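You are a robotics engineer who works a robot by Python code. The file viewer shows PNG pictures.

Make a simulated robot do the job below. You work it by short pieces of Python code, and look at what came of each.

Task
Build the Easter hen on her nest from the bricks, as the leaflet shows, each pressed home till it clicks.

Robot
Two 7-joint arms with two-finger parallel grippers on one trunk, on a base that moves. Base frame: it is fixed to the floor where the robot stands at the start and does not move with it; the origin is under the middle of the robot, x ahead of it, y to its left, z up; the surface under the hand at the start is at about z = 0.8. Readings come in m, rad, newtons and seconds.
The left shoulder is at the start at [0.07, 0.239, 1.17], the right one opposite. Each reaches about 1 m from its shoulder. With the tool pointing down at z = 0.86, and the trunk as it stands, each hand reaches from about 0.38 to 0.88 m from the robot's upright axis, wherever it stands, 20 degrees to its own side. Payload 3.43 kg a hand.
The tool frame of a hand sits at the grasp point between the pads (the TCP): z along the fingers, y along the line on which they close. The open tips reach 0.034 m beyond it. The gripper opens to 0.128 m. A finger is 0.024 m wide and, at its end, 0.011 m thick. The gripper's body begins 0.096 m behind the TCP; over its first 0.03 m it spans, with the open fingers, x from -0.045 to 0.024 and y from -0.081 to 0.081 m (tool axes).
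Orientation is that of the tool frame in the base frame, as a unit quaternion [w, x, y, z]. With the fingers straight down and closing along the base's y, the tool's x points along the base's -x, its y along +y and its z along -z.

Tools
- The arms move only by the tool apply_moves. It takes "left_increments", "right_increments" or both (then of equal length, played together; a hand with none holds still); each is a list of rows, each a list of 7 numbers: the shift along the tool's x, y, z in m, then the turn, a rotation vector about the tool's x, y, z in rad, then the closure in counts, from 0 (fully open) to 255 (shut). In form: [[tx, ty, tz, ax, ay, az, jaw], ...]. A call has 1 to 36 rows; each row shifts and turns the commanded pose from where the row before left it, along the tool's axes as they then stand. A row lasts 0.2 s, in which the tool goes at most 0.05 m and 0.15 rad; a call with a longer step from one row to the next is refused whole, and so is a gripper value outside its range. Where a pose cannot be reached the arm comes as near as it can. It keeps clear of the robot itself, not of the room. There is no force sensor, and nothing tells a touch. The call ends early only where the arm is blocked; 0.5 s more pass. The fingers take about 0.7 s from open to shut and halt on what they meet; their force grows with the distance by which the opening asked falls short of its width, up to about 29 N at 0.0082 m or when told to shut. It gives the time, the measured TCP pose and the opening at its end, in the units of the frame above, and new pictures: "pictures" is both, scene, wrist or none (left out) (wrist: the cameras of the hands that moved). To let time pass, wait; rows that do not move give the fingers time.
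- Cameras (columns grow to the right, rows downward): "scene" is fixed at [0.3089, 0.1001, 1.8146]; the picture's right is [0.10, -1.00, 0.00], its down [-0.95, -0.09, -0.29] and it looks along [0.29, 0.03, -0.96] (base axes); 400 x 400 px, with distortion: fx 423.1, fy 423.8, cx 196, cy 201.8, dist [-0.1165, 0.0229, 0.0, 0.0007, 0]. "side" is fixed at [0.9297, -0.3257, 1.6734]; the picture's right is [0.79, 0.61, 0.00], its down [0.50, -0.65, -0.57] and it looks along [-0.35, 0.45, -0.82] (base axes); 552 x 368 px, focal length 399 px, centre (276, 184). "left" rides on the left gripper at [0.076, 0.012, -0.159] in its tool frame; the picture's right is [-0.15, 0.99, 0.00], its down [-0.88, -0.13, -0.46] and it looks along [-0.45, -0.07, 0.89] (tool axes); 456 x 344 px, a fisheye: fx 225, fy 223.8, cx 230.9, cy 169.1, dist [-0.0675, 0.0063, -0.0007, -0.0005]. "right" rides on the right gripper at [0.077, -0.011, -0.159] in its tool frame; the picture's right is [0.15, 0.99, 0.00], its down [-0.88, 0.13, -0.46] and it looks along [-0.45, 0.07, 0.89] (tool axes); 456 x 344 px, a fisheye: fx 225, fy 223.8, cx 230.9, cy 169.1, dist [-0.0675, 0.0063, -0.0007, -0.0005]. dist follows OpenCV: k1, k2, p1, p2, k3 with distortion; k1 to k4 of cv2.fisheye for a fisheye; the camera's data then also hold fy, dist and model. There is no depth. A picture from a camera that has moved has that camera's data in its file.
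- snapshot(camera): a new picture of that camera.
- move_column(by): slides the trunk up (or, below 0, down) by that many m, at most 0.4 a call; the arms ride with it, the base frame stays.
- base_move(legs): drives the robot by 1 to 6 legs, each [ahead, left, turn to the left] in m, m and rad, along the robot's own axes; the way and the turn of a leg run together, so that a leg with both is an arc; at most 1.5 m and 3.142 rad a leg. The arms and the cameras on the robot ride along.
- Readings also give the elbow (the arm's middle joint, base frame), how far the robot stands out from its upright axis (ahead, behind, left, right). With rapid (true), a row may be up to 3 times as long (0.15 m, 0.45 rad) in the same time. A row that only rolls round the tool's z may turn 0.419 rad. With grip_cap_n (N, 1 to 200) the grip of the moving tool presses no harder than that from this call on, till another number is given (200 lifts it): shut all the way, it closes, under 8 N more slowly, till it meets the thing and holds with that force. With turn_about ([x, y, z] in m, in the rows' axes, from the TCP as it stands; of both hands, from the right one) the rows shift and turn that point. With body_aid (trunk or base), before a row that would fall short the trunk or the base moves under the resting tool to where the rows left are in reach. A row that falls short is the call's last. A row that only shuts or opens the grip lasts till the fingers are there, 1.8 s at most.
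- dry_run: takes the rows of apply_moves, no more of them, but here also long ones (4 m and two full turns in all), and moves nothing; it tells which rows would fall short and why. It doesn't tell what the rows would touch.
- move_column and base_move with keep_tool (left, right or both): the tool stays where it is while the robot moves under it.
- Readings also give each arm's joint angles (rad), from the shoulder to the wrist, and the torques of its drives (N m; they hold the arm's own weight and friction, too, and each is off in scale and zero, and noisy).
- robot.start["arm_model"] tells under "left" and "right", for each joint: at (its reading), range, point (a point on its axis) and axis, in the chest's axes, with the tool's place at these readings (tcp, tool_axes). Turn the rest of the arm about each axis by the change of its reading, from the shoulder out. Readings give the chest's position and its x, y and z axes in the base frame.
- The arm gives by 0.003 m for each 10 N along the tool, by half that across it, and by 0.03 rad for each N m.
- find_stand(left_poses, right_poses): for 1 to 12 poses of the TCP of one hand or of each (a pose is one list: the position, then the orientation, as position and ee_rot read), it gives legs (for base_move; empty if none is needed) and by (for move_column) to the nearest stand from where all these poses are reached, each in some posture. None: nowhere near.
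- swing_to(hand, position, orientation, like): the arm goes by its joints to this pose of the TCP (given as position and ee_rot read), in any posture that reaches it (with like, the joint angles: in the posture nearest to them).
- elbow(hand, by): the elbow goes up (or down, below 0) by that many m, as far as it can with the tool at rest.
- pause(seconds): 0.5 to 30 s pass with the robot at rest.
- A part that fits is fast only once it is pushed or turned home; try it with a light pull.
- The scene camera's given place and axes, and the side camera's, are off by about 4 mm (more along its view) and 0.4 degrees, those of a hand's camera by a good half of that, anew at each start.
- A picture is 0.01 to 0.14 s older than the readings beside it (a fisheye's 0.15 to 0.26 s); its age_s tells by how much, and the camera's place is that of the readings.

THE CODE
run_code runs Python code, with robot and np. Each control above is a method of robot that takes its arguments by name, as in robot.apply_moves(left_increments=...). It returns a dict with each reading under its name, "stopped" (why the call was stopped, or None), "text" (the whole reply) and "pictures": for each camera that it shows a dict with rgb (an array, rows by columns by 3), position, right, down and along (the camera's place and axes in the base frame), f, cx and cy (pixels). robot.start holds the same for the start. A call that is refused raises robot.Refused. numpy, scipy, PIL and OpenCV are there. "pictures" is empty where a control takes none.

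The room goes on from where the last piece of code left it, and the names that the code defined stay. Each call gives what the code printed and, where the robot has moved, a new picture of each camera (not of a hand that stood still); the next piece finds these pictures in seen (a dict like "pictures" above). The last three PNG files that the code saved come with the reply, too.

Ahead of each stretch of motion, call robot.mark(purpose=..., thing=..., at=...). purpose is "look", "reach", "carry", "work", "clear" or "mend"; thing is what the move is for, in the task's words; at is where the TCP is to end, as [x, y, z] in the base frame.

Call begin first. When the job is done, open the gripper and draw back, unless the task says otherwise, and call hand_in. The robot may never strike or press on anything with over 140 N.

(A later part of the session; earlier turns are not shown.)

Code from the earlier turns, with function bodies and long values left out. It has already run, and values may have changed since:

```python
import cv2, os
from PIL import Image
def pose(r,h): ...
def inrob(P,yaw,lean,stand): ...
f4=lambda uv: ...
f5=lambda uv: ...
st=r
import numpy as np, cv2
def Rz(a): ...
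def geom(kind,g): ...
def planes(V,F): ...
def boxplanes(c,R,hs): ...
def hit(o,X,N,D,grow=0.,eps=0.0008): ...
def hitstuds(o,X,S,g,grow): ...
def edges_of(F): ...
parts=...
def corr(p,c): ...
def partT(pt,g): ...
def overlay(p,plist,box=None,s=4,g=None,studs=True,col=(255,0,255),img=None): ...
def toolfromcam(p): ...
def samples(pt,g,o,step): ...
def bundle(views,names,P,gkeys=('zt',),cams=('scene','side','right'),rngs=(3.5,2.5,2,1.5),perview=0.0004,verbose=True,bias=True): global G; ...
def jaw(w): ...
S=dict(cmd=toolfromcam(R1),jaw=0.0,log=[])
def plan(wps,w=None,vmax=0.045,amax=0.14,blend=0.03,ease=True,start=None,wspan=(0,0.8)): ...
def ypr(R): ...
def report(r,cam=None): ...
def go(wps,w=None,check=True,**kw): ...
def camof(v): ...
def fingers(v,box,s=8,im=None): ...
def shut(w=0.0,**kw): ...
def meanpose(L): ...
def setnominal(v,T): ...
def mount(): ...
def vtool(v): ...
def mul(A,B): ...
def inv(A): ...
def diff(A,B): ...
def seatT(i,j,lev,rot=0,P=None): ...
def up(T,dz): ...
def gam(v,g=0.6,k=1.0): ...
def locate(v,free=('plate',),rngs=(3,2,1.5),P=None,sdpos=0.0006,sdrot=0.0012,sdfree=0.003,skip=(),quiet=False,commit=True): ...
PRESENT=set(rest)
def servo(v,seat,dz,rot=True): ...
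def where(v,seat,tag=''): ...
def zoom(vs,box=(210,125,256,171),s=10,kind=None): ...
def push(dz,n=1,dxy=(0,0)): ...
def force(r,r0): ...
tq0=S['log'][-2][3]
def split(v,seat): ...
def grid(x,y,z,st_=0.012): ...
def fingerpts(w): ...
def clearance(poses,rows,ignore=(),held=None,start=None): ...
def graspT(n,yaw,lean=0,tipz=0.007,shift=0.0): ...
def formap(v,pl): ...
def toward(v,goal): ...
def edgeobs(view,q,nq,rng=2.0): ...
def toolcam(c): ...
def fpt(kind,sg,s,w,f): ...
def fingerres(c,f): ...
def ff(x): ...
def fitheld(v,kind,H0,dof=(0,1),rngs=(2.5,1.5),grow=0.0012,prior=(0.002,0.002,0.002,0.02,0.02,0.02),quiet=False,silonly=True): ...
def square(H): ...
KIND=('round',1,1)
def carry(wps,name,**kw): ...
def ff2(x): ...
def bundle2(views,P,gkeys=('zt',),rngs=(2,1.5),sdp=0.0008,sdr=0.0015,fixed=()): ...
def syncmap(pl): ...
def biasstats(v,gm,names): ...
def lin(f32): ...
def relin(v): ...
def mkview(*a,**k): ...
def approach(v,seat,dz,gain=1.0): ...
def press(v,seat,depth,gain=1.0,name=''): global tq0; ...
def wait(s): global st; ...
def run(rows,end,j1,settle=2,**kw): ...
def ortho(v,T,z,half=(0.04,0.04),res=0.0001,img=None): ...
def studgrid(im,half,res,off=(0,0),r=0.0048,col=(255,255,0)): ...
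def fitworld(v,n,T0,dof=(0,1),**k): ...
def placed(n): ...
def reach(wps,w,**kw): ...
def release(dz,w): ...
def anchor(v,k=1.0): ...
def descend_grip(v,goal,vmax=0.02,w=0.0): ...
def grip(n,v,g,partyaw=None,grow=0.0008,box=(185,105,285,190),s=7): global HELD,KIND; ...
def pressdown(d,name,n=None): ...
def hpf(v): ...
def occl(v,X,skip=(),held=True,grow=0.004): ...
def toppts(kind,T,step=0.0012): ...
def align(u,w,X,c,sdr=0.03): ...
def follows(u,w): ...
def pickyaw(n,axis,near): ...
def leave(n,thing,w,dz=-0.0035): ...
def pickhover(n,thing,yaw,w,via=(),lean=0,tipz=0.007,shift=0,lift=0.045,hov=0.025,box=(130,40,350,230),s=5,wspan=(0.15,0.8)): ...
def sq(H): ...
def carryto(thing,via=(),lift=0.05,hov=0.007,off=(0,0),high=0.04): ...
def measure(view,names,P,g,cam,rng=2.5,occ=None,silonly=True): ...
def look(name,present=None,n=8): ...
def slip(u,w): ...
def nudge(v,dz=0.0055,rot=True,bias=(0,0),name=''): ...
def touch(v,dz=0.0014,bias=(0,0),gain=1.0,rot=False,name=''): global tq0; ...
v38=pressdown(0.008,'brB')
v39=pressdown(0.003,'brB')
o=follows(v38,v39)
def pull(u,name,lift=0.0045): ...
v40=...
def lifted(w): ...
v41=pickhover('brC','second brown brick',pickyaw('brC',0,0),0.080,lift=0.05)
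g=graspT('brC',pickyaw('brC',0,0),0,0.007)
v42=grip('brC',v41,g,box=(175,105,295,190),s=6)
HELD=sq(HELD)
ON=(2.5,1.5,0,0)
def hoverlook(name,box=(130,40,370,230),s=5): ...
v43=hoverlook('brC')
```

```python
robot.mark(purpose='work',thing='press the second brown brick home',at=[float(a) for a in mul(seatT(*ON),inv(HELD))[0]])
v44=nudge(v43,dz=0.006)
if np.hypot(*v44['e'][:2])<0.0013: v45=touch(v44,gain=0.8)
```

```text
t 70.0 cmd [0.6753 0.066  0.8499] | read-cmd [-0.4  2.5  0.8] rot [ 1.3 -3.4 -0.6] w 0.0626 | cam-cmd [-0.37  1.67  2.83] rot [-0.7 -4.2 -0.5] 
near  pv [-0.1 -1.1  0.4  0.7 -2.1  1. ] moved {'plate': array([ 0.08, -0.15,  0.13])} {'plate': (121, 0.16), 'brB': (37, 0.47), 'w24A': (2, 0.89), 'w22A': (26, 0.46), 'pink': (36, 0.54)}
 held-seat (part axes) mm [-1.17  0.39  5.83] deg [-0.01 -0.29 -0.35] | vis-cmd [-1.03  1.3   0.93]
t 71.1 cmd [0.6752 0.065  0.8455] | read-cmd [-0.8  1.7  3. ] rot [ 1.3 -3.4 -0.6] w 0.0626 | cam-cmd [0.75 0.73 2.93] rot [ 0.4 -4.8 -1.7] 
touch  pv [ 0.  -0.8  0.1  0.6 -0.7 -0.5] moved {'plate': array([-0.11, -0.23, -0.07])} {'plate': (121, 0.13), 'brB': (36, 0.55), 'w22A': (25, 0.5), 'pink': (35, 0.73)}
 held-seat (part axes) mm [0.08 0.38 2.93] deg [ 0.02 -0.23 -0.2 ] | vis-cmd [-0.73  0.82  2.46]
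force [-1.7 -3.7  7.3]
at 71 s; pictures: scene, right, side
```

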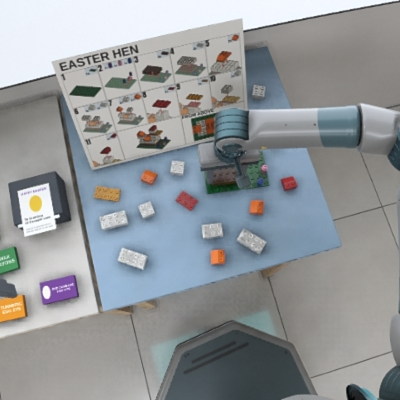

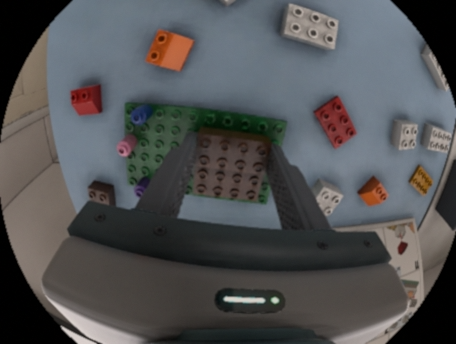

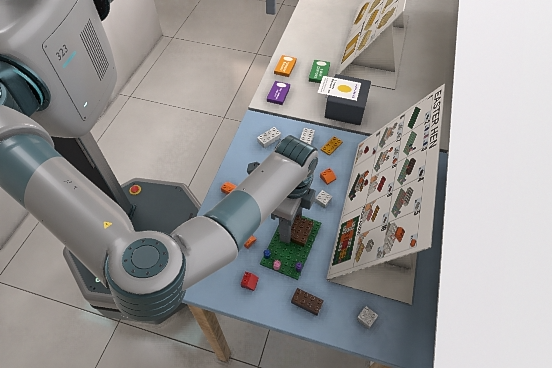

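```python
def presshome(t,d,thing):
    u=pressdown(d,thing); o=follows(t,u); u['travel']=o['model'][2]
    if u['e'][2]<0.0007 and u['travel']>0.002: return u,pull(u,thing,0.0035)
    return u,None
v46,v47=presshome(v45,0.017,'second brown brick')
```

```text
t 72.4 cmd [0.6752 0.065  0.8285] | read-cmd [-0.8  1.2 16.4] rot [ 3.2 -3.1 -0.6] w 0.0626 | cam-cmd [ 1.26  0.46 15.86] rot [ 1.  -4.9 -1.4] 
pressed second brown brick pv [ 0.4 -0.9 -0.   0.2 -0.1  0.2] moved {'plate': array([-0.1 ,  0.31,  0.02])} {'plate': (116, 0.14), 'brB': (33, 0.61), 'w22A': (25, 0.61), 'pink': (33, 0.69)}
 held-seat (part axes) mm [ 0.24  0.47 -0.8 ] deg [ 0.05 -0.1  -0.24] | vis-cmd [-0.71  0.9  15.73]
pressed second brown brick vs table [ 0.22  0.48 -0.93] vs model [ 0.32  0.26 -0.16]
force [-4.7 -7.6 33.4]
  model moved in the picture by mm [-0.01  0.04  3.63] mrad [-3.2  1.3 -0.5] 4901
  table moved in the picture by mm [-0.   -0.15  3.69] mrad [-2.3  2.   0.5] 7446
t 73.6 cmd [0.6752 0.065  0.8468] | read-cmd [-0.2  1.3  1.5] rot [-1.  -1.6 -0.6] w 0.0626 | cam-cmd [0.38 0.5  2.45] rot [-0.2 -2.6 -1. ] 
force [-0.8  0.1 -1.3]
  model moved in the picture by mm [-0.03  0.02  0.04] mrad [ 1.  -0.2  0.3] 4722
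  table moved in the picture by mm [-0.1  -0.29 -2.37] mrad [ 2.1 -3.1 -0.2] 7355
at 74 s; pictures: scene, side
```

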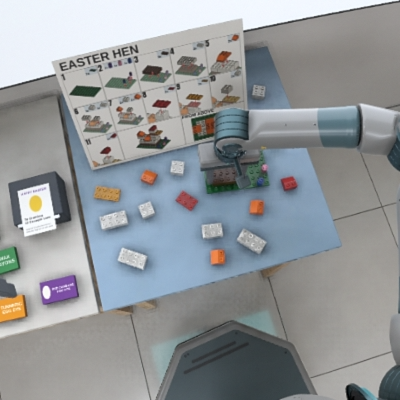

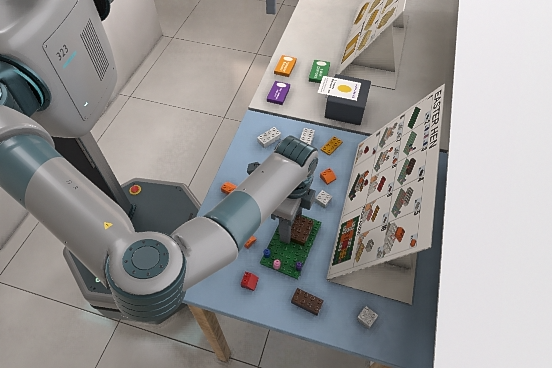

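```python
def reach(wps,w,**kw):
    rows,end,j1,ps=plan(wps,w,**kw); c=clearance(ps,rows); print(len(rows),{k:float(e[0]) for k,e in c.items()})
    d=robot.dry_run(right_increments=rows)['text']
    if 'every row is in reach' not in d: raise RuntimeError(d)
    if min([e for e,k in c.values() if k>0]+[9])<1.5 or c.get('leaflet',(99,))[0]<12: raise RuntimeError('clearance')
    return run(rows,end,j1)
leave('brC','second brown brick',0.076,dz=-lifted(v47)-0.0015)
v48=pickhover('brA','third brown brick',pickyaw('brA',0,-80),0.080,lift=0.05)
```

```text
t 74.2 cmd [0.6752 0.065  0.8429] | read-cmd [1.1 1.2 2.7] rot [-1.  -1.6 -2.6] w 0.0756 | cam-cmd [0.67 0.84 1.52] rot [-2.3 -2.8 -2.7] 
15 {'leaflet': 20.5, 'plate': 9.1, 'brA': 9.4, 'brB': 5.1, 'brC': 5.1}
t 77.8 cmd [ 0.8102 -0.0568  0.8643] | read-cmd [-1.4  0.4  0.8] rot [ 4.1  1.8 -1.7] w 0.0803 | cam-cmd [-1.07  0.44  1.62] rot [ 2.7  2.9 -2.6] 
hover brA pv [ 1.1 -0.1  0.3 -0.3  1.2  1.1] moved {'brA': array([ 0.06,  0.07, -0.4 ]), 'plate': array([ 0.2 , -0.2 , -0.15])} {'plate': (120, 0.17), 'brA': (104, 0.13), 'brB': (9, 0.95), 'w24A': (28, 1.26)}
vis-cmd [-0.01  0.8   0.93] [ 3.6  0.8 -2.6]
at 78 s; pictures: scene, right, side, a.png
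```

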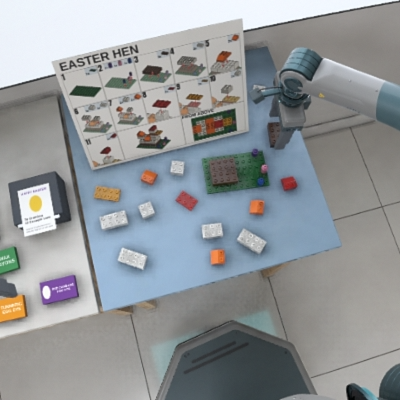

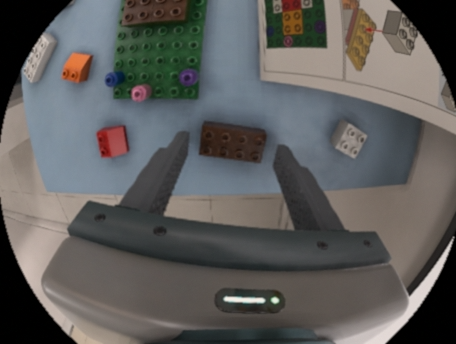

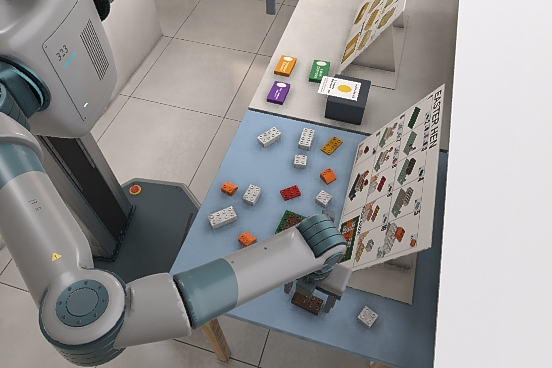

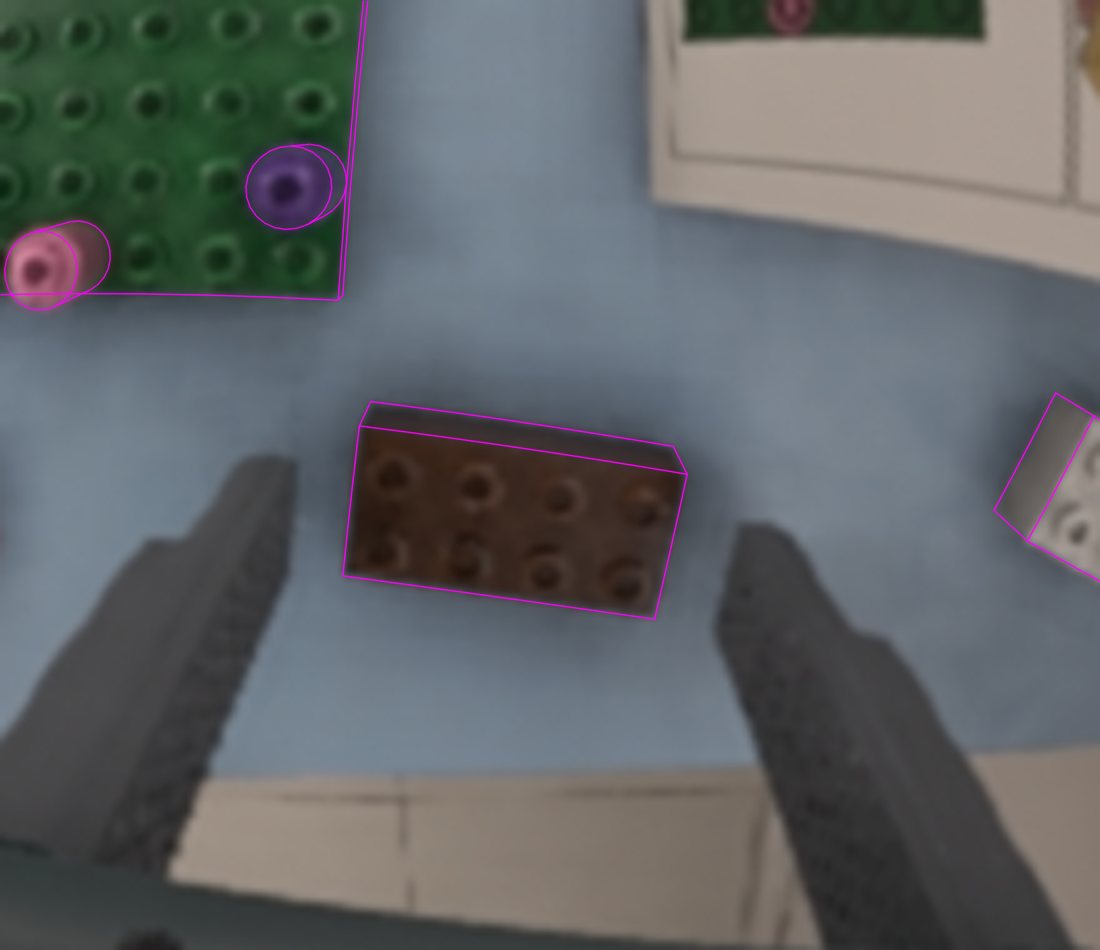

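```python
def carry(wps,name,**kw):
    rows,end,j1,ps=plan(wps,None,**kw); c=clearance(ps,rows,held=(HELD,KIND,st['right_width']+0.001)); print(len(rows),{k:float(e[0]) for k,e in c.items()})
    d=robot.dry_run(right_increments=rows)['text']
    if 'every row is in reach' not in d: raise RuntimeError(d)
    if min([e for n,(e,k) in c.items() if n!='table']+[9])<1.5 or c.get('leaflet',(99,))[0]<12: raise RuntimeError('clearance')
    return run(rows,end,j1)
g=graspT('brA',pickyaw('brA',0,-80),0,0.007)
v49=grip('brA',v48,g,box=(175,105,295,190),s=6); os.replace('a.png','b.png')
assert 0.060<st['right_width']<0.065
HELD=sq(HELD); anchor(v49); ON=(5.5,2.5,0,90)
r=carryto('third brown brick',off=(0.005,0),high=0.045)
v50=hoverlook('brA',box=(130,10,370,230))
```

```text
t 79.5 cmd [ 0.8103 -0.0577  0.8384] | read-cmd [ 0.3 -0.6 -1.3] rot [4.6 5.2 3.9] w 0.0628 | cam-cmd [ 0.01  0.08 -1.15] rot [4.9 3.6 3.5] 
grip brA pv [-0.  -1.1 -0.4  0.6  0.9 -0.2] moved {} {'brB': (6, 0.9), 'purple': (21, 0.51), 'pink': (36, 0.47)}
tool-goal [-0.1   0.05 -2.33] [2.  3.  6.9]
expected in tool [-0.16  0.19 38.67]
held fit 78 res 0.15 shift mm [-0.09 -0.28  0.  ] deg [ 0.    0.   -0.08] in tool [-0.44 -0.09 38.67]
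[0.70201985 0.02339    0.84337863] [-75.94   0.14   0.  ]
6 {'leaflet': 29.8, 'table': 8.5, 'plate': 3.6, 'brB': 5.4, 'brC': 5.4, 'purple': 8.5, 'blue': 11.0}
t 81.3 cmd [0.7032 0.0185 0.8504] | read-cmd [ 0.7 -2.5  1.4] rot [-2.1 -3.4 -4.5] w 0.0628 | cam-cmd [ 0.21 -3.52  1.12] rot [-3.8 -0.7 -4.9] 
hover brA pv [ 0.7 -0.3 -1.1  0.6  0.8 -1.8] moved {'plate': array([ 0.45, -0.04,  0.17])} {'plate': (162, 0.12), 'pink': (31, 0.59)}
 held-seat (part axes) mm [-0.03 -7.    9.07] deg [-0.16 -0.06 -0.33] | vis-cmd [ 0.91 -1.87  2.06]
at 81 s; pictures: scene, right, side, b.png, a.png
```

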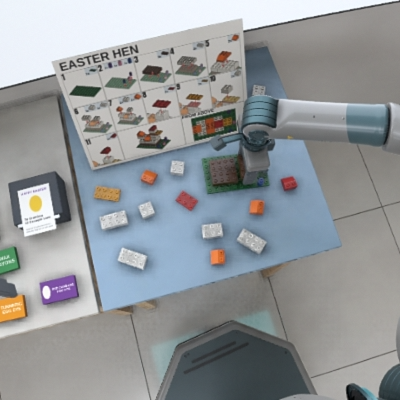

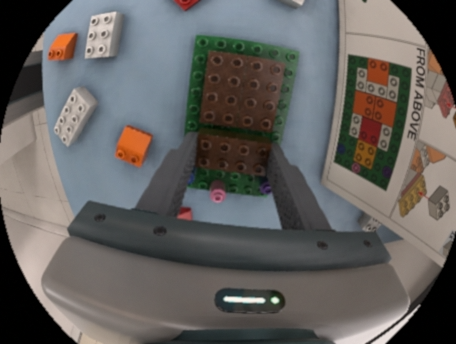

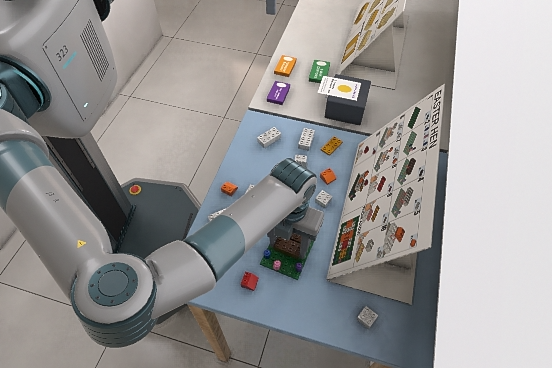

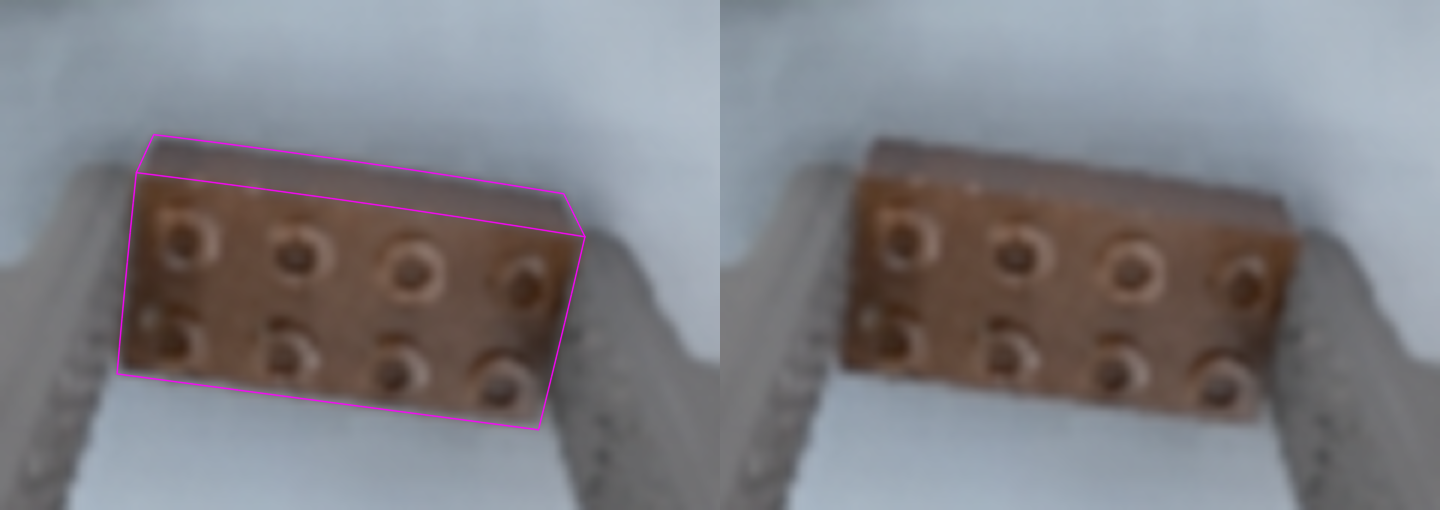

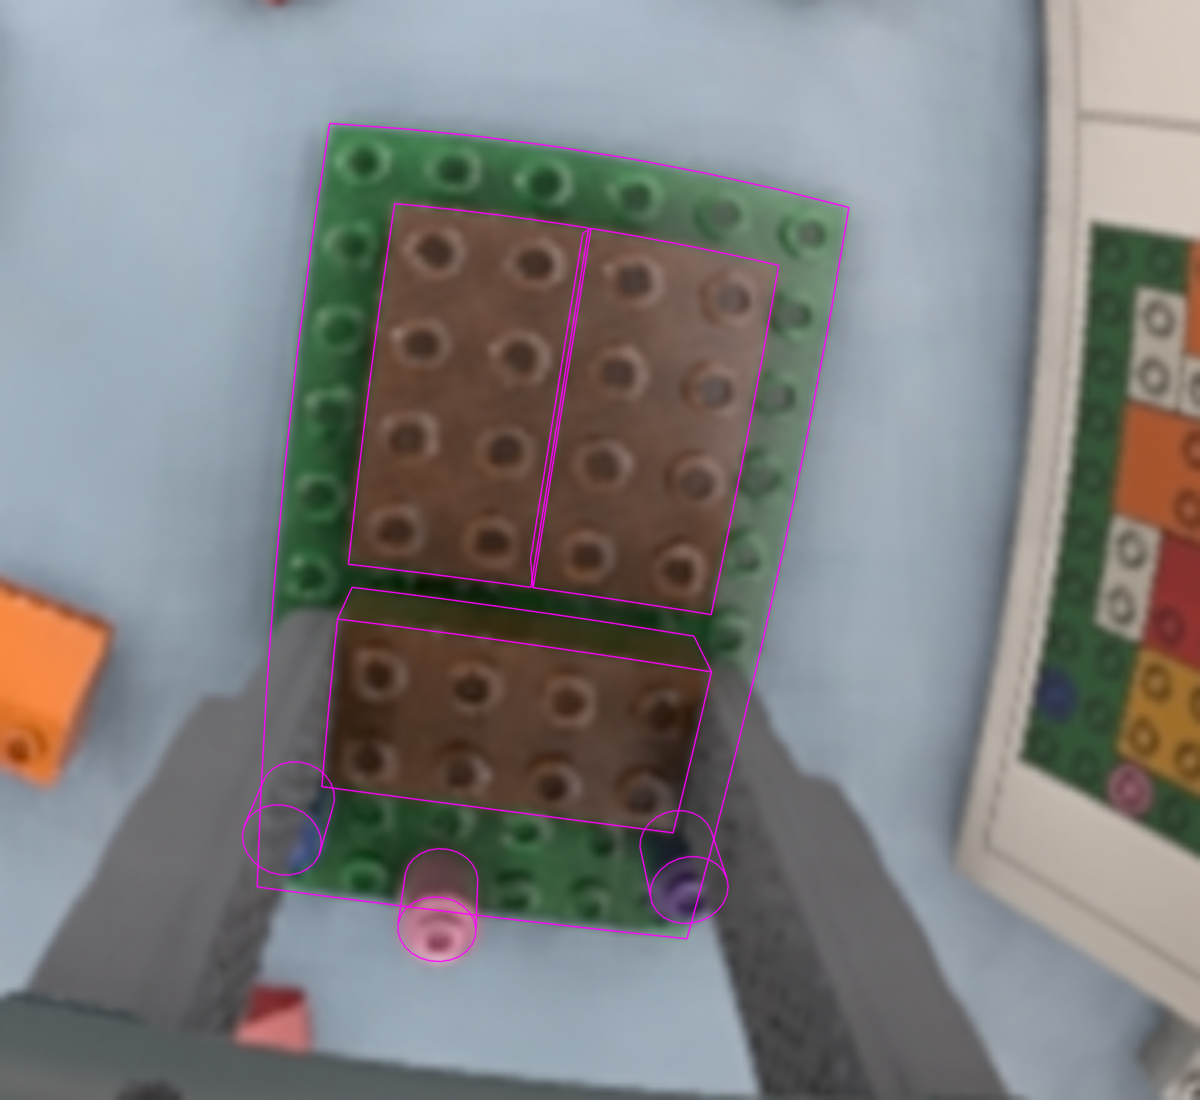

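```python
robot.mark(purpose='work',thing='press the third brown brick home',at=[float(a) for a in mul(seatT(*ON),inv(HELD))[0]])
v51=nudge(v50,dz=0.006)
if np.hypot(*v51['e'][:2])<0.0014: v52=touch(v51,gain=0.8)
```

```text
t 82.2 cmd [0.7016 0.0252 0.8473] | read-cmd [-0.9 -0.9  2.2] rot [ 2.4 -2.9 -0.2] w 0.0628 | cam-cmd [-0.31 -1.41  2.77] rot [ 2.5 -3.2  0.7] 
near  pv [ 0.9 -0.1  0.4  0.5  1.1 -0.7] moved {'plate': array([-0.18,  0.89,  0.09])} {'plate': (125, 0.12), 'w22C': (1, 1.48), 'blue': (6, 0.47), 'pink': (17, 0.63)}
 held-seat (part axes) mm [-0.2   0.48  5.96] deg [ 0.28 -0.17  0.14] | vis-cmd [ 0.39 -0.79  2.01]
t 83.3 cmd [0.7018 0.0249 0.8428] | read-cmd [-0.  -0.1  4.9] rot [ 3.6 -1.3 -1.7] w 0.0628 | cam-cmd [-0.61 -1.11  4.29] rot [ 3.8 -4.8 -1.1] 
touch  pv [ 0.4 -0.1  0.3  0.5  1.4 -1.5] moved {'plate': array([ 0.  ,  0.63, -0.01])} {'plate': (126, 0.12), 'pink': (19, 0.59)}
 held-seat (part axes) mm [-0.19  0.03  3.66] deg [ 0.35 -0.19  0.11] | vis-cmd [ 0.28 -0.29  4.28]
force [-1.3 -0.1  5.6]
at 83 s; pictures: scene, right, side
```

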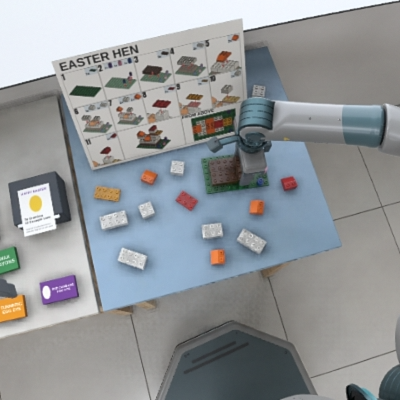

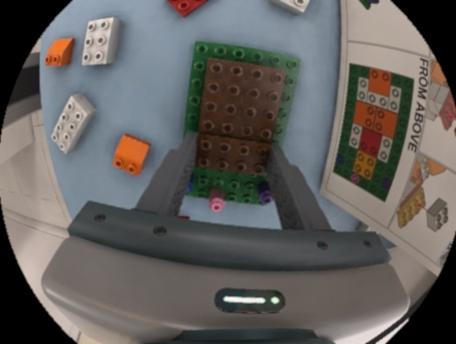

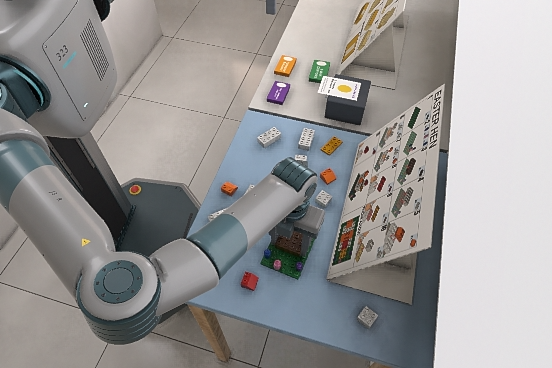

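```python
v53,v54=presshome(v52,0.0165,'third brown brick')
Image.fromarray(zoom([v52,v53],(170,90,300,210),6)).save('a.png')
```

```text
t 84.6 cmd [0.7018 0.0249 0.8263] | read-cmd [ 0.3  0.2 17.8] rot [-0.8 -0.5 -0.2] w 0.0628 | cam-cmd [ 0.   -1.39 17.73] rot [-1.6 -3.4 -1.9] 
pressed third brown brick pv [ 0.3 -0.2 -0.2  0.6  0.8 -0.9] moved {'plate': array([ 0.03, -0.05,  0.02])} {'plate': (126, 0.11), 'pink': (16, 0.65)}
 held-seat (part axes) mm [-0.19  0.1   0.7 ] deg [ 0.1  -0.04  0.06] | vis-cmd [ 0.36 -0.08 17.82]
pressed third brown brick vs table [-0.19  0.1   0.71] vs model [-0.19  0.12  0.31]
force [-2.1 -7.9 33.3]
  model moved in the picture by mm [ 0.   -0.02  2.67] mrad [6.7 0.2 0.5] 6351
  table moved in the picture by mm [0.09 0.05 2.85] mrad [ 3.2 -0.4  1.3] 3672
at 85 s; pictures: scene, side, a.png
```

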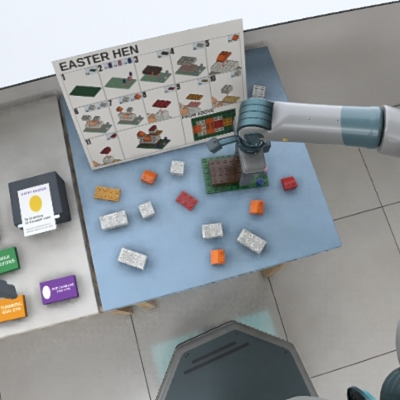

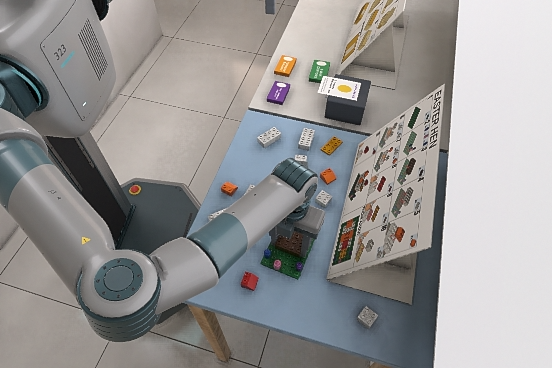

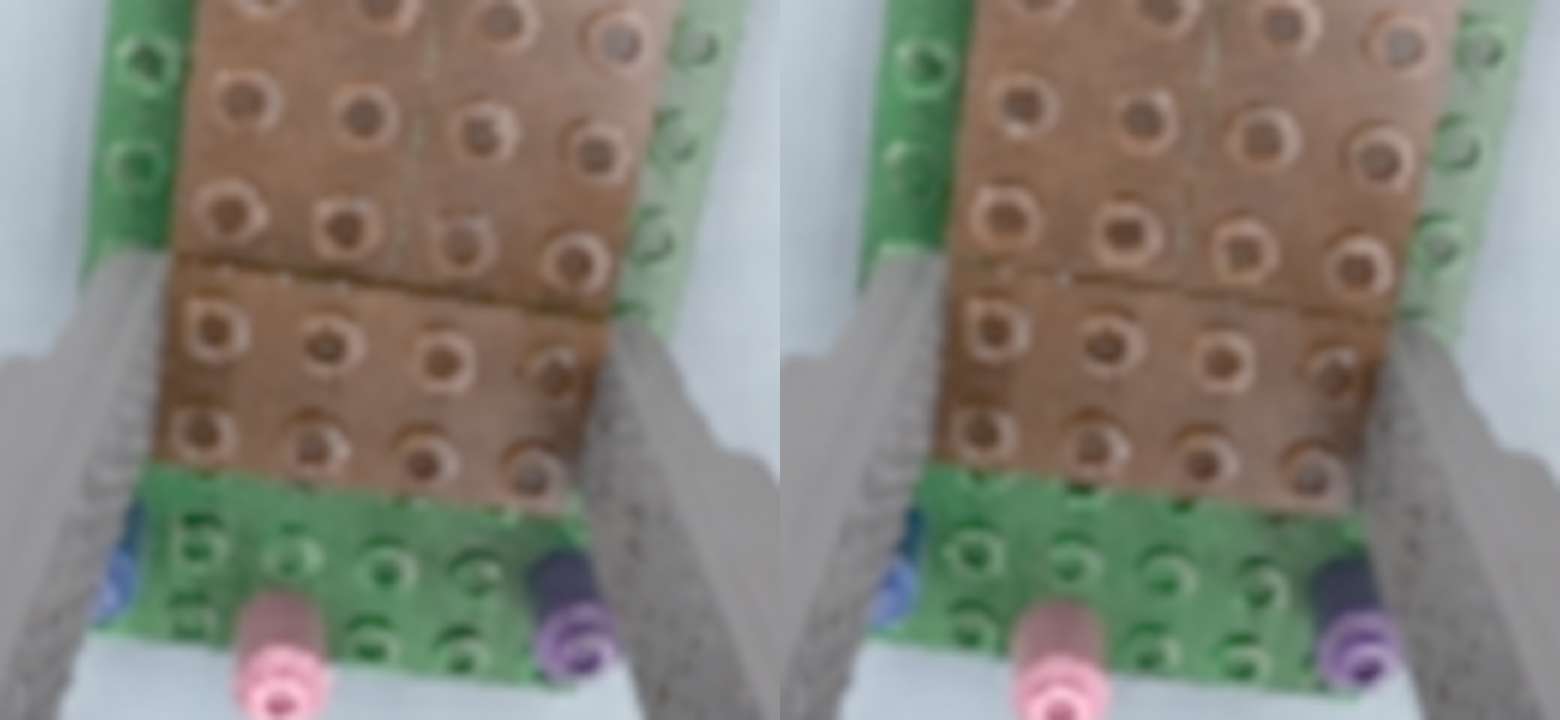

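```python
v55=pressdown(0.004,'brA'); follows(v53,v55); slip(v53,v55)
```

```text
t 85.3 cmd [0.7018 0.0249 0.8223] | read-cmd [ 0.3  0.3 21.8] rot [-3.6 -0.8 -0.1] w 0.0628 | cam-cmd [ 0.04 -1.26 21.72] rot [-2.7 -3.6 -1.8] 
pressed brA pv [ 0.2 -0.2 -0.2  0.6  0.8 -1. ] moved {'plate': array([0.01, 0.02, 0.03])} {'plate': (125, 0.12), 'pink': (16, 0.62)}
 held-seat (part axes) mm [-0.21  0.1   0.7 ] deg [-0.01 -0.02  0.04] | vis-cmd [3.500e-01 1.000e-02 2.181e+01]
pressed brA vs table [-0.2   0.11  0.72] vs model [-0.19  0.14  0.22]
force [-5.2 -8.8 41.6]
  model moved in the picture by mm [-0.    0.    0.02] mrad [1.3 0.6 0.1] 6329
  table moved in the picture by mm [-0.01  0.02 -0.05] mrad [1.1 0.7 0.2] 3608
  slip in the grip (part axes) mm [0.01 0.1  0.16] deg [ 0.17 -0.12  0.02]
at 85 s; pictures: scene, side
```

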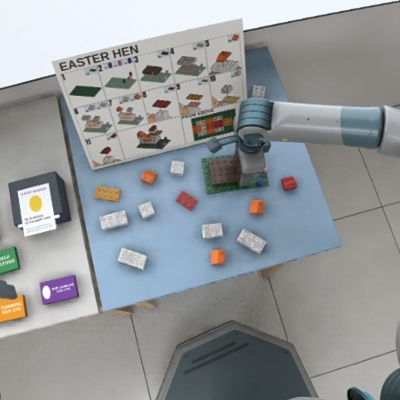

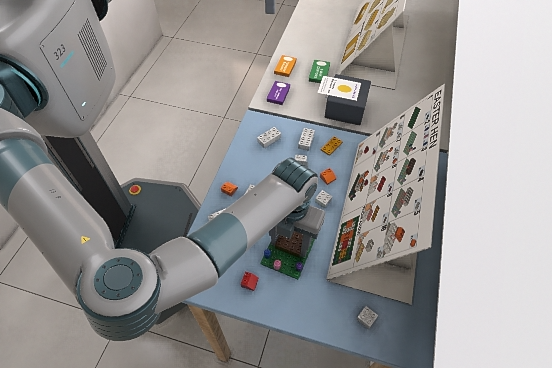

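```python
robot.mark(purpose='mend',thing='third brown brick: grip higher so that the tips clear the studs',at=[float(a) for a in S['home'][0]+[0,0,0.005]])
c=S['cmd']; dz=S['home'][0][2]+0.001-c[0][2]; Z=c[1].T@[0,0,1.]; wj=jaw(0.069)
rows=[[*map(float,Z*dz/3),0,0,0,255.]]*3+[[0,0,0,0,0,0,255.],[0,0,0,0,0,0,wj],[*map(float,Z*0.005),0,0,0,wj],[0,0,0,0,0,0,wj],[0,0,0,0,0,0,255.]]
r=run(rows,up(c,dz+0.005),255.,settle=1)
v56=look('regrip'); locate(v56); where(v56,seatT(*ON)); tq0=st['right_joint torques']; follows(v55,v56); slip(v55,v56)
Image.fromarray(zoom([v55,v56],(170,90,300,210),6)).save('a.png')
```

```text
t 88.1 cmd [0.7018 0.0249 0.8474] | read-cmd [-0.1 -0.1  1.9] rot [-3.6 -0.8 -3. ] w 0.0626 | cam-cmd [ 0.21 -1.35  3.25] rot [-6.2  0.5 -2.8] 
regrip pv [ 0.1 -0.4  0.1  0.4  1.3 -1.6] moved {'plate': array([-0.42,  0.95, -0.2 ])} {'plate': (156, 0.13), 'pink': (20, 0.81)}
 held-seat (part axes) mm [-0.27 -1.14  6.29] deg [-0.09  0.11  0.18] | vis-cmd [ 0.2  -0.19  2.3 ]
  model moved in the picture by mm [-0.31  1.16 -5.28] mrad [-1.7  0.4 -3.1] 6344
  table moved in the picture by mm [ 0.16  0.3  -5.52] mrad [ 3.8 -2.4  0.7] 3607
  slip in the grip (part axes) mm [-0.17  0.66 -5.58] deg [-2.51  0.69 -0.39]
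at 88 s; pictures: scene, right, side, a.png
```

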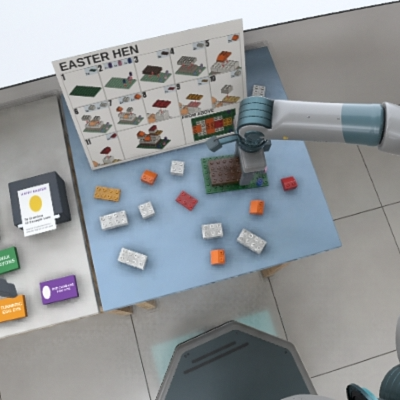

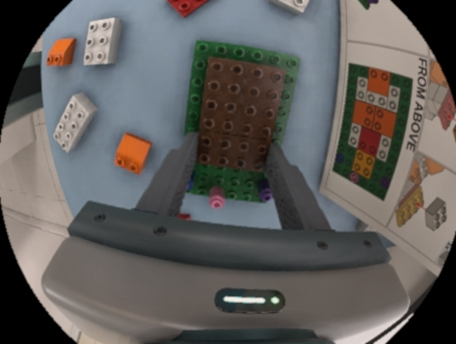

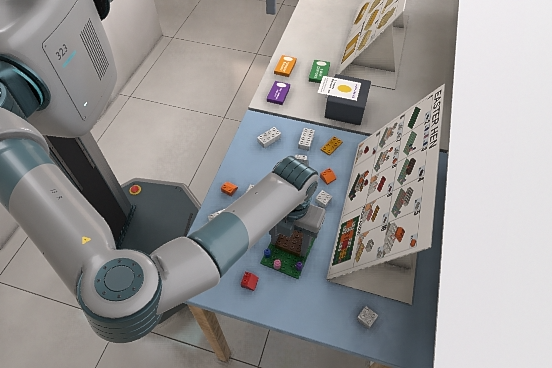

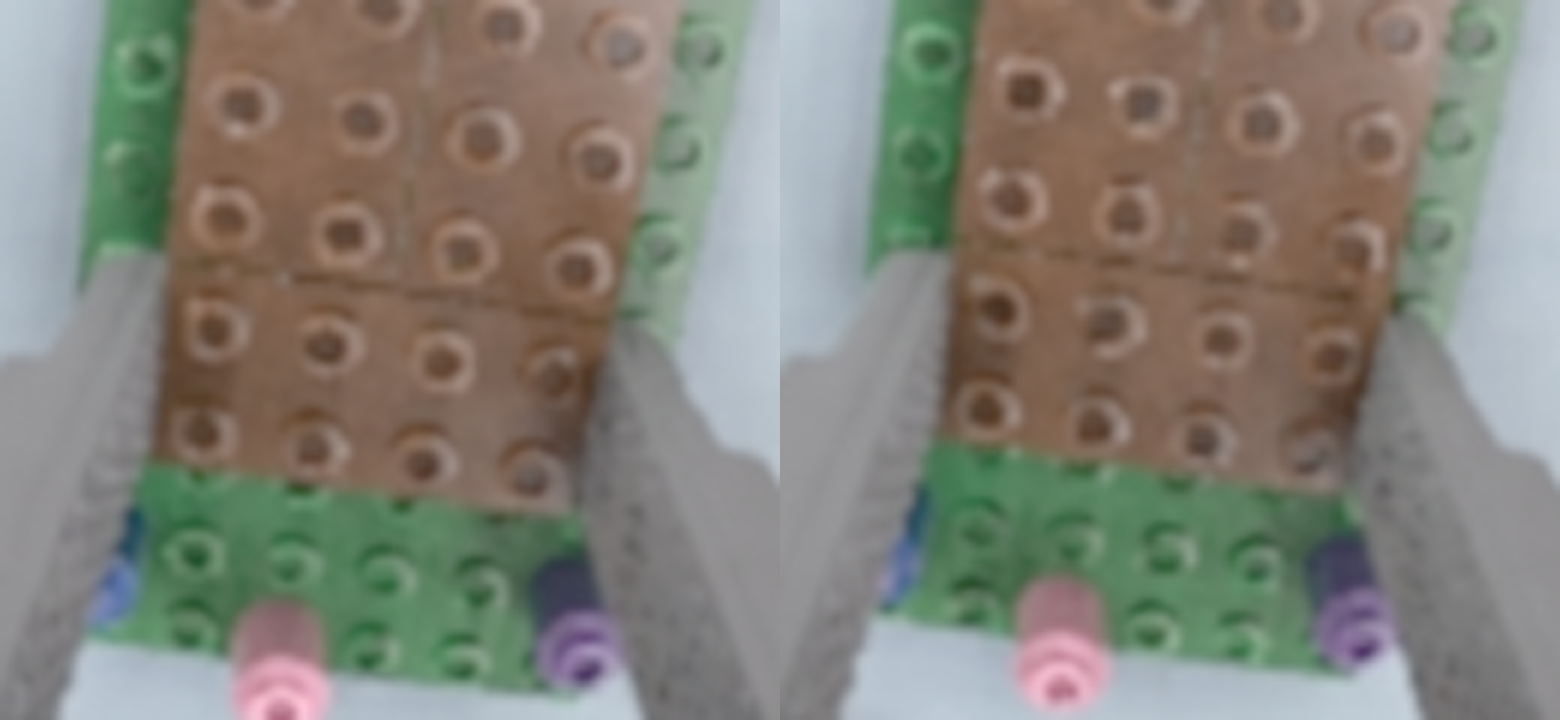

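```python
HELD=mul(inv(vtool(v56)),up(seatT(*ON),0.0007)); S['home']=up(S['cmd'],-0.0007)
robot.mark(purpose='work',thing='press the third brown brick home',at=[float(a) for a in S['home'][0]])
v57=pressdown(0.016,'brA'); follows(v56,v57); slip(v56,v57)
Image.fromarray(zoom([v56,v57],(170,90,300,210),6)).save('a.png')
```

```text
t 89.4 cmd [0.7018 0.0249 0.8314] | read-cmd [ 0.6  0.1 16.1] rot [-4.5 -5.2 -1.7] w 0.0626 | cam-cmd [ 1.01 -1.42 18.17] rot [-4.9 -3.6 -2.1] 
pressed brA pv [ 0.1 -0.6 -0.8  1.   1.  -1.5] moved {'plate': array([0.59, 0.62, 0.07])} {'plate': (156, 0.12), 'pink': (22, 0.57)}
 held-seat (part axes) mm [ 0.03 -0.   -0.09] deg [-0.02 -0.22 -0.03] | vis-cmd [ 0.66  0.4  17.51]
pressed brA vs table [-0.01 -0.01 -0.19] vs model [0.02 0.01 0.01]
force [-1.7 -7.  31.6]
  model moved in the picture by mm [0.01 0.   0.7 ] mrad [1.1 0.5 0.4] 6680
  table moved in the picture by mm [-0.6  -0.64  0.95] mrad [-0.9  2.7 -0.7] 3752
  slip in the grip (part axes) mm [-0.    0.07  0.11] deg [ 0.27 -0.13  0.11]
at 89 s; pictures: scene, side, a.png
```

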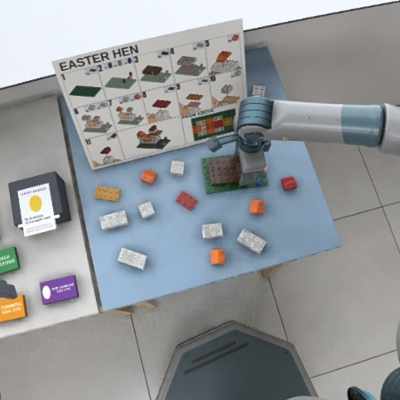

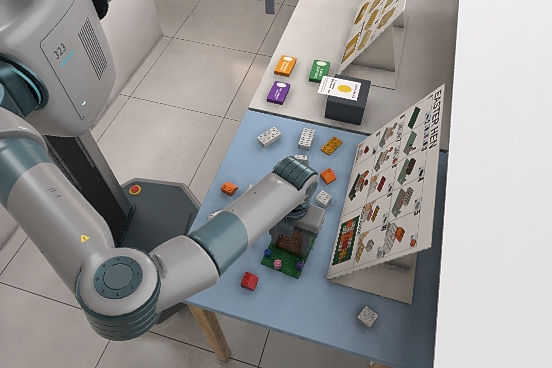

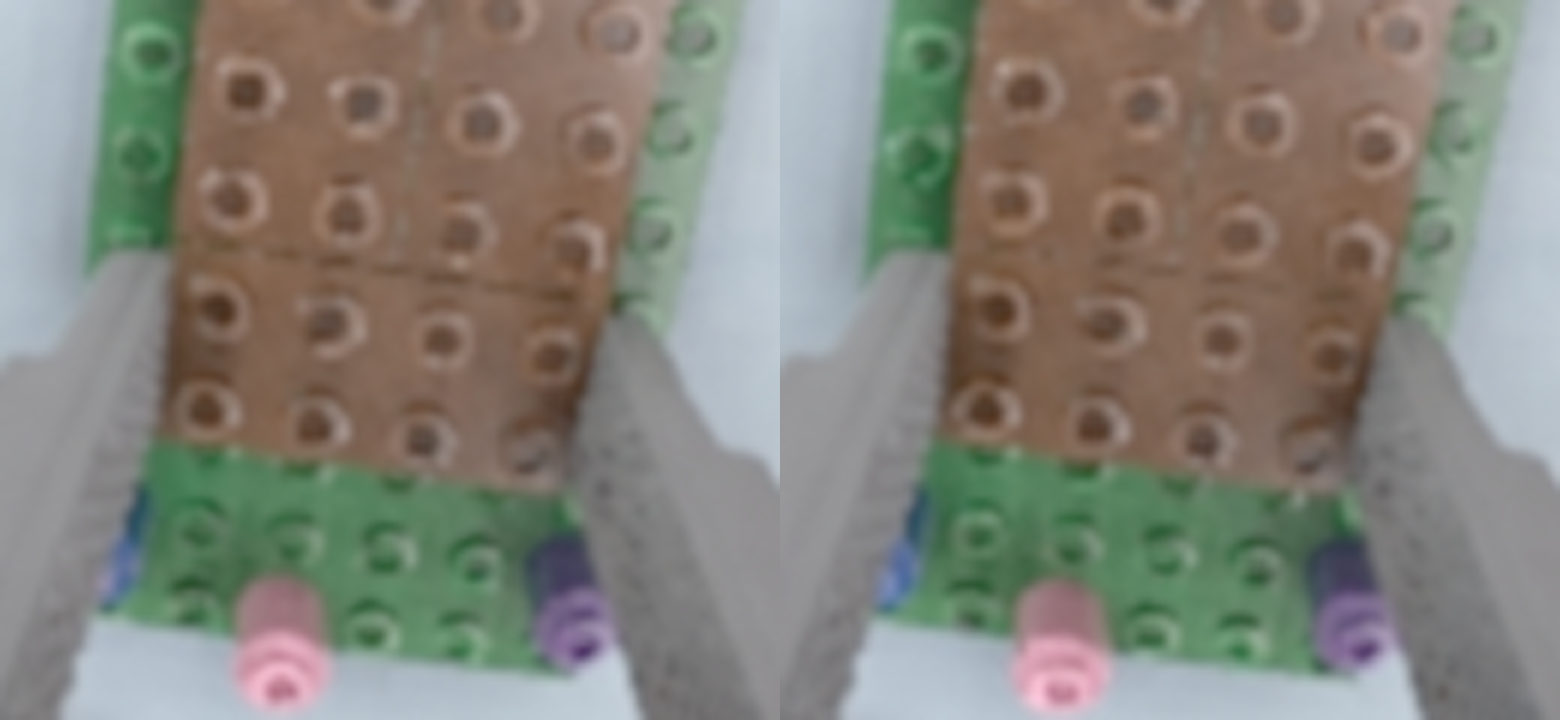

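```python
v58=pull(v57,'third brown brick',0.003)
assert abs(v58['o']['model'][2])<0.0005 and v58['o']['table'][2]<-0.001
leave('brA','third brown brick',0.076,dz=-lifted(v58)-0.0015)
TZ=0.009
v59=pickhover('w24A','first white 2x4 brick',pickyaw('w24A',0,0),0.080,tipz=TZ,lift=0.05)
```

```text
t 90.7 cmd [0.7018 0.0249 0.8496] | read-cmd [1.8 1.7 3.3] rot [-4.8 -2.4 -0.2] w 0.0626 | cam-cmd [1.47 0.46 4.14] rot [-4.7  0.1 -0.2] 
force [ 1.6  0.6 -0.8]
  model moved in the picture by mm [0.   0.01 0.05] mrad [-0.2  0.7  0.1] 6649
  table moved in the picture by mm [ 0.19 -1.06 -3.68] mrad [ 1.3 -4.9 -0.2] 3707
t 91.6 cmd [0.7018 0.0249 0.8444] | read-cmd [2.3 0.5 3.2] rot [-0.8 -0.4 -3. ] w 0.0767 | cam-cmd [ 0.4  -0.97  2.98] rot [-0.6 -0.1 -3. ] 
9 {'leaflet': 51.8, 'plate': 10.9, 'brA': 5.2, 'brB': 5.2, 'brC': 7.1, 'w24A': 11.4}
t 93.8 cmd [ 0.5225 -0.0134  0.8663] | read-cmd [ 0.4 -0.2  3.2] rot [ 0.4  1.9 -1.2] w 0.0807 | cam-cmd [ 0.02 -1.14  3.02] rot [ 1.6  1.8 -0.9] 
hover w24A pv [ 0.4  0.1 -1.   0.2  0.1 -0.7] moved {'w24A': array([ 0.06, -0.31, -0.29]), 'plate': array([-0.27,  0.54, -0.22])} {'plate': (22, 0.03), 'w24A': (104, 0.19), 'w24B': (16, 0.97)}
vis-cmd [-0.03 -0.13  4.  ] [ 0.9  2.2 -0.4]
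at 94 s; pictures: scene, right, side, a.png
```

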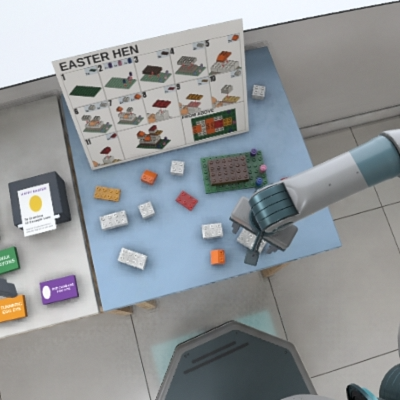

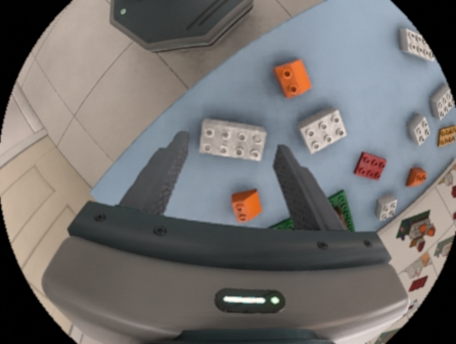

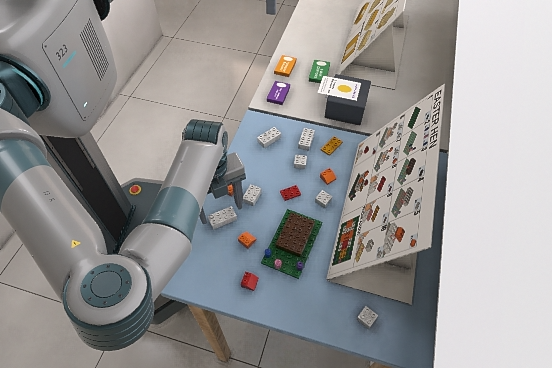

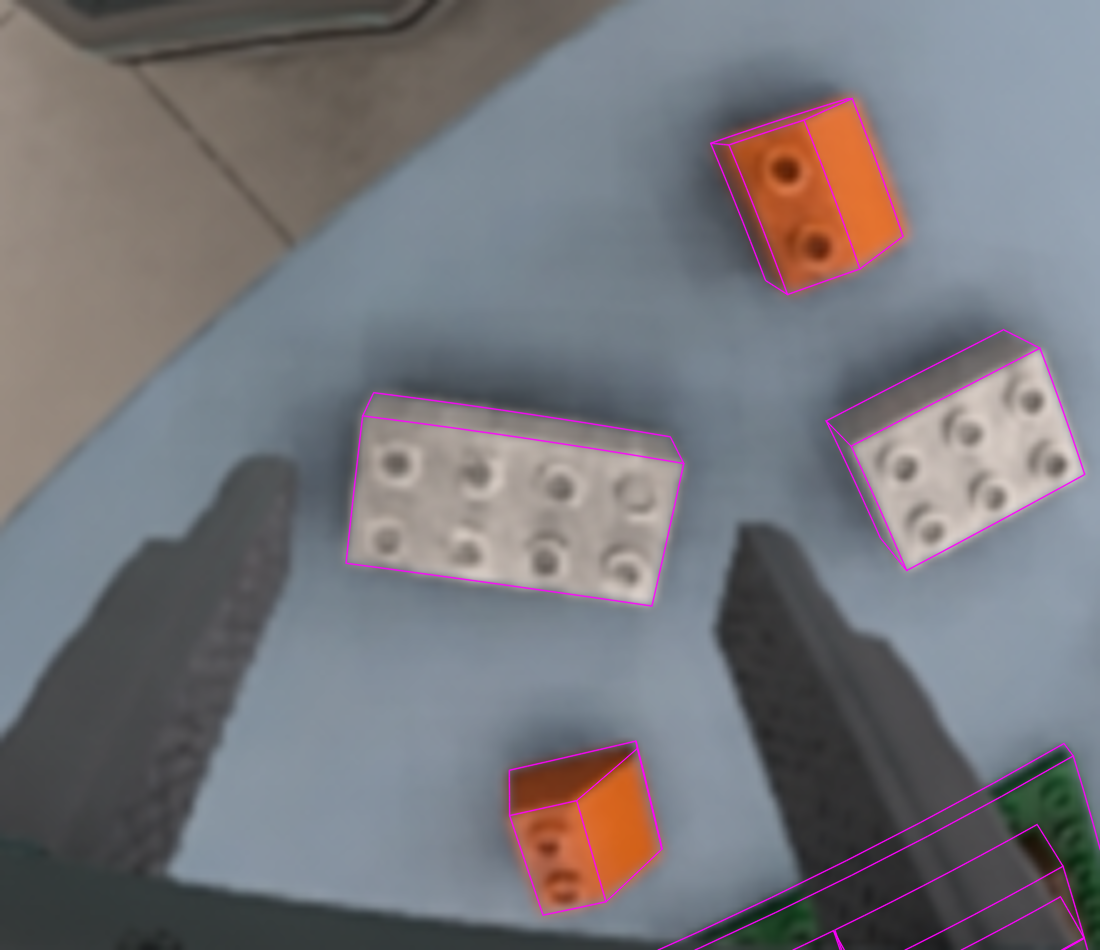

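```python
def chooseON(i,j,lev,rots,wantyaw):
    best=min(rots,key=lambda r_: abs((ypr(mul(seatT(i,j,lev,r_),inv(HELD))[1])[0]-wantyaw+180)%360-180)); return (i,j,lev,best)
H1=0.0192
g=graspT('w24A',pickyaw('w24A',0,0),0,TZ)
v60=grip('w24A',v59,g,box=(175,105,295,190),s=6); os.replace('a.png','b.png')
assert 0.060<st['right_width']<0.065 and HELD[0][2]>0.0405
HELD=sq(HELD); anchor(v60); ON=chooseON(4.5,3.5,H1,(0,180),13.5); print(ON)
r=carryto('first white 2x4 brick',high=0.03,lift=0.055)
v61=hoverlook('w24A',box=(130,40,370,230))
```

```text
t 95.6 cmd [ 0.5227 -0.0136  0.8373] | read-cmd [-0.1  1.   3.4] rot [-0.4 -3.7 -6.7] w 0.0626 | cam-cmd [1.32 0.29 4.33] rot [-0.6 -1.9 -3.8] 
grip w24A pv [-0.8 -0.7  0.2  0.3 -0.1 -2.8] moved {} {'orA': (6, 0.73), 'orB': (48, 0.57)}
tool-goal [-0.1   0.14 -0.61] [-2.7 -4.3 -2.5]
expected in tool [ 0.06 -0.06 42.39]
held fit 77 res 0.16 shift mm [ 0.22 -0.06  0.  ] deg [ 0.    0.   -0.08] in tool [ 0.12 -0.22 42.39]
(4.5, 3.5, 0.0192, 0)
[0.71357139 0.04616992 0.86629956] [14.02 -0.29  0.  ]
8 {'table': 8.5, 'brA': 3.6, 'brB': 3.6, 'brC': 3.6, 'purple': 12.0}
t 97.8 cmd [0.7136 0.0462 0.8733] | read-cmd [ 0.8 -0.7 -2.7] rot [ 1.3  1.1 -0.2] w 0.0626 | cam-cmd [ 0.51 -0.42 -2.96] rot [ 1.1 -0.3 -0.6] 
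hover w24A pv [ 0.3 -0.2 -1.  -0.8  0.3 -0.2] moved {'plate': array([0.49, 0.09, 0.01])} {'plate': (139, 0.14), 'brB': (7, 0.55), 'brC': (45, 0.54), 'w23': (41, 0.52), 'orA': (55, 0.87), 'blue': (17, 0.66)}
 held-seat (part axes) mm [ 0.31 -0.48  5.04] deg [ 0.04  0.08 -0.02] | vis-cmd [ 0.08 -0.39 -1.96]
at 98 s; pictures: scene, right, side, b.png, a.png
```

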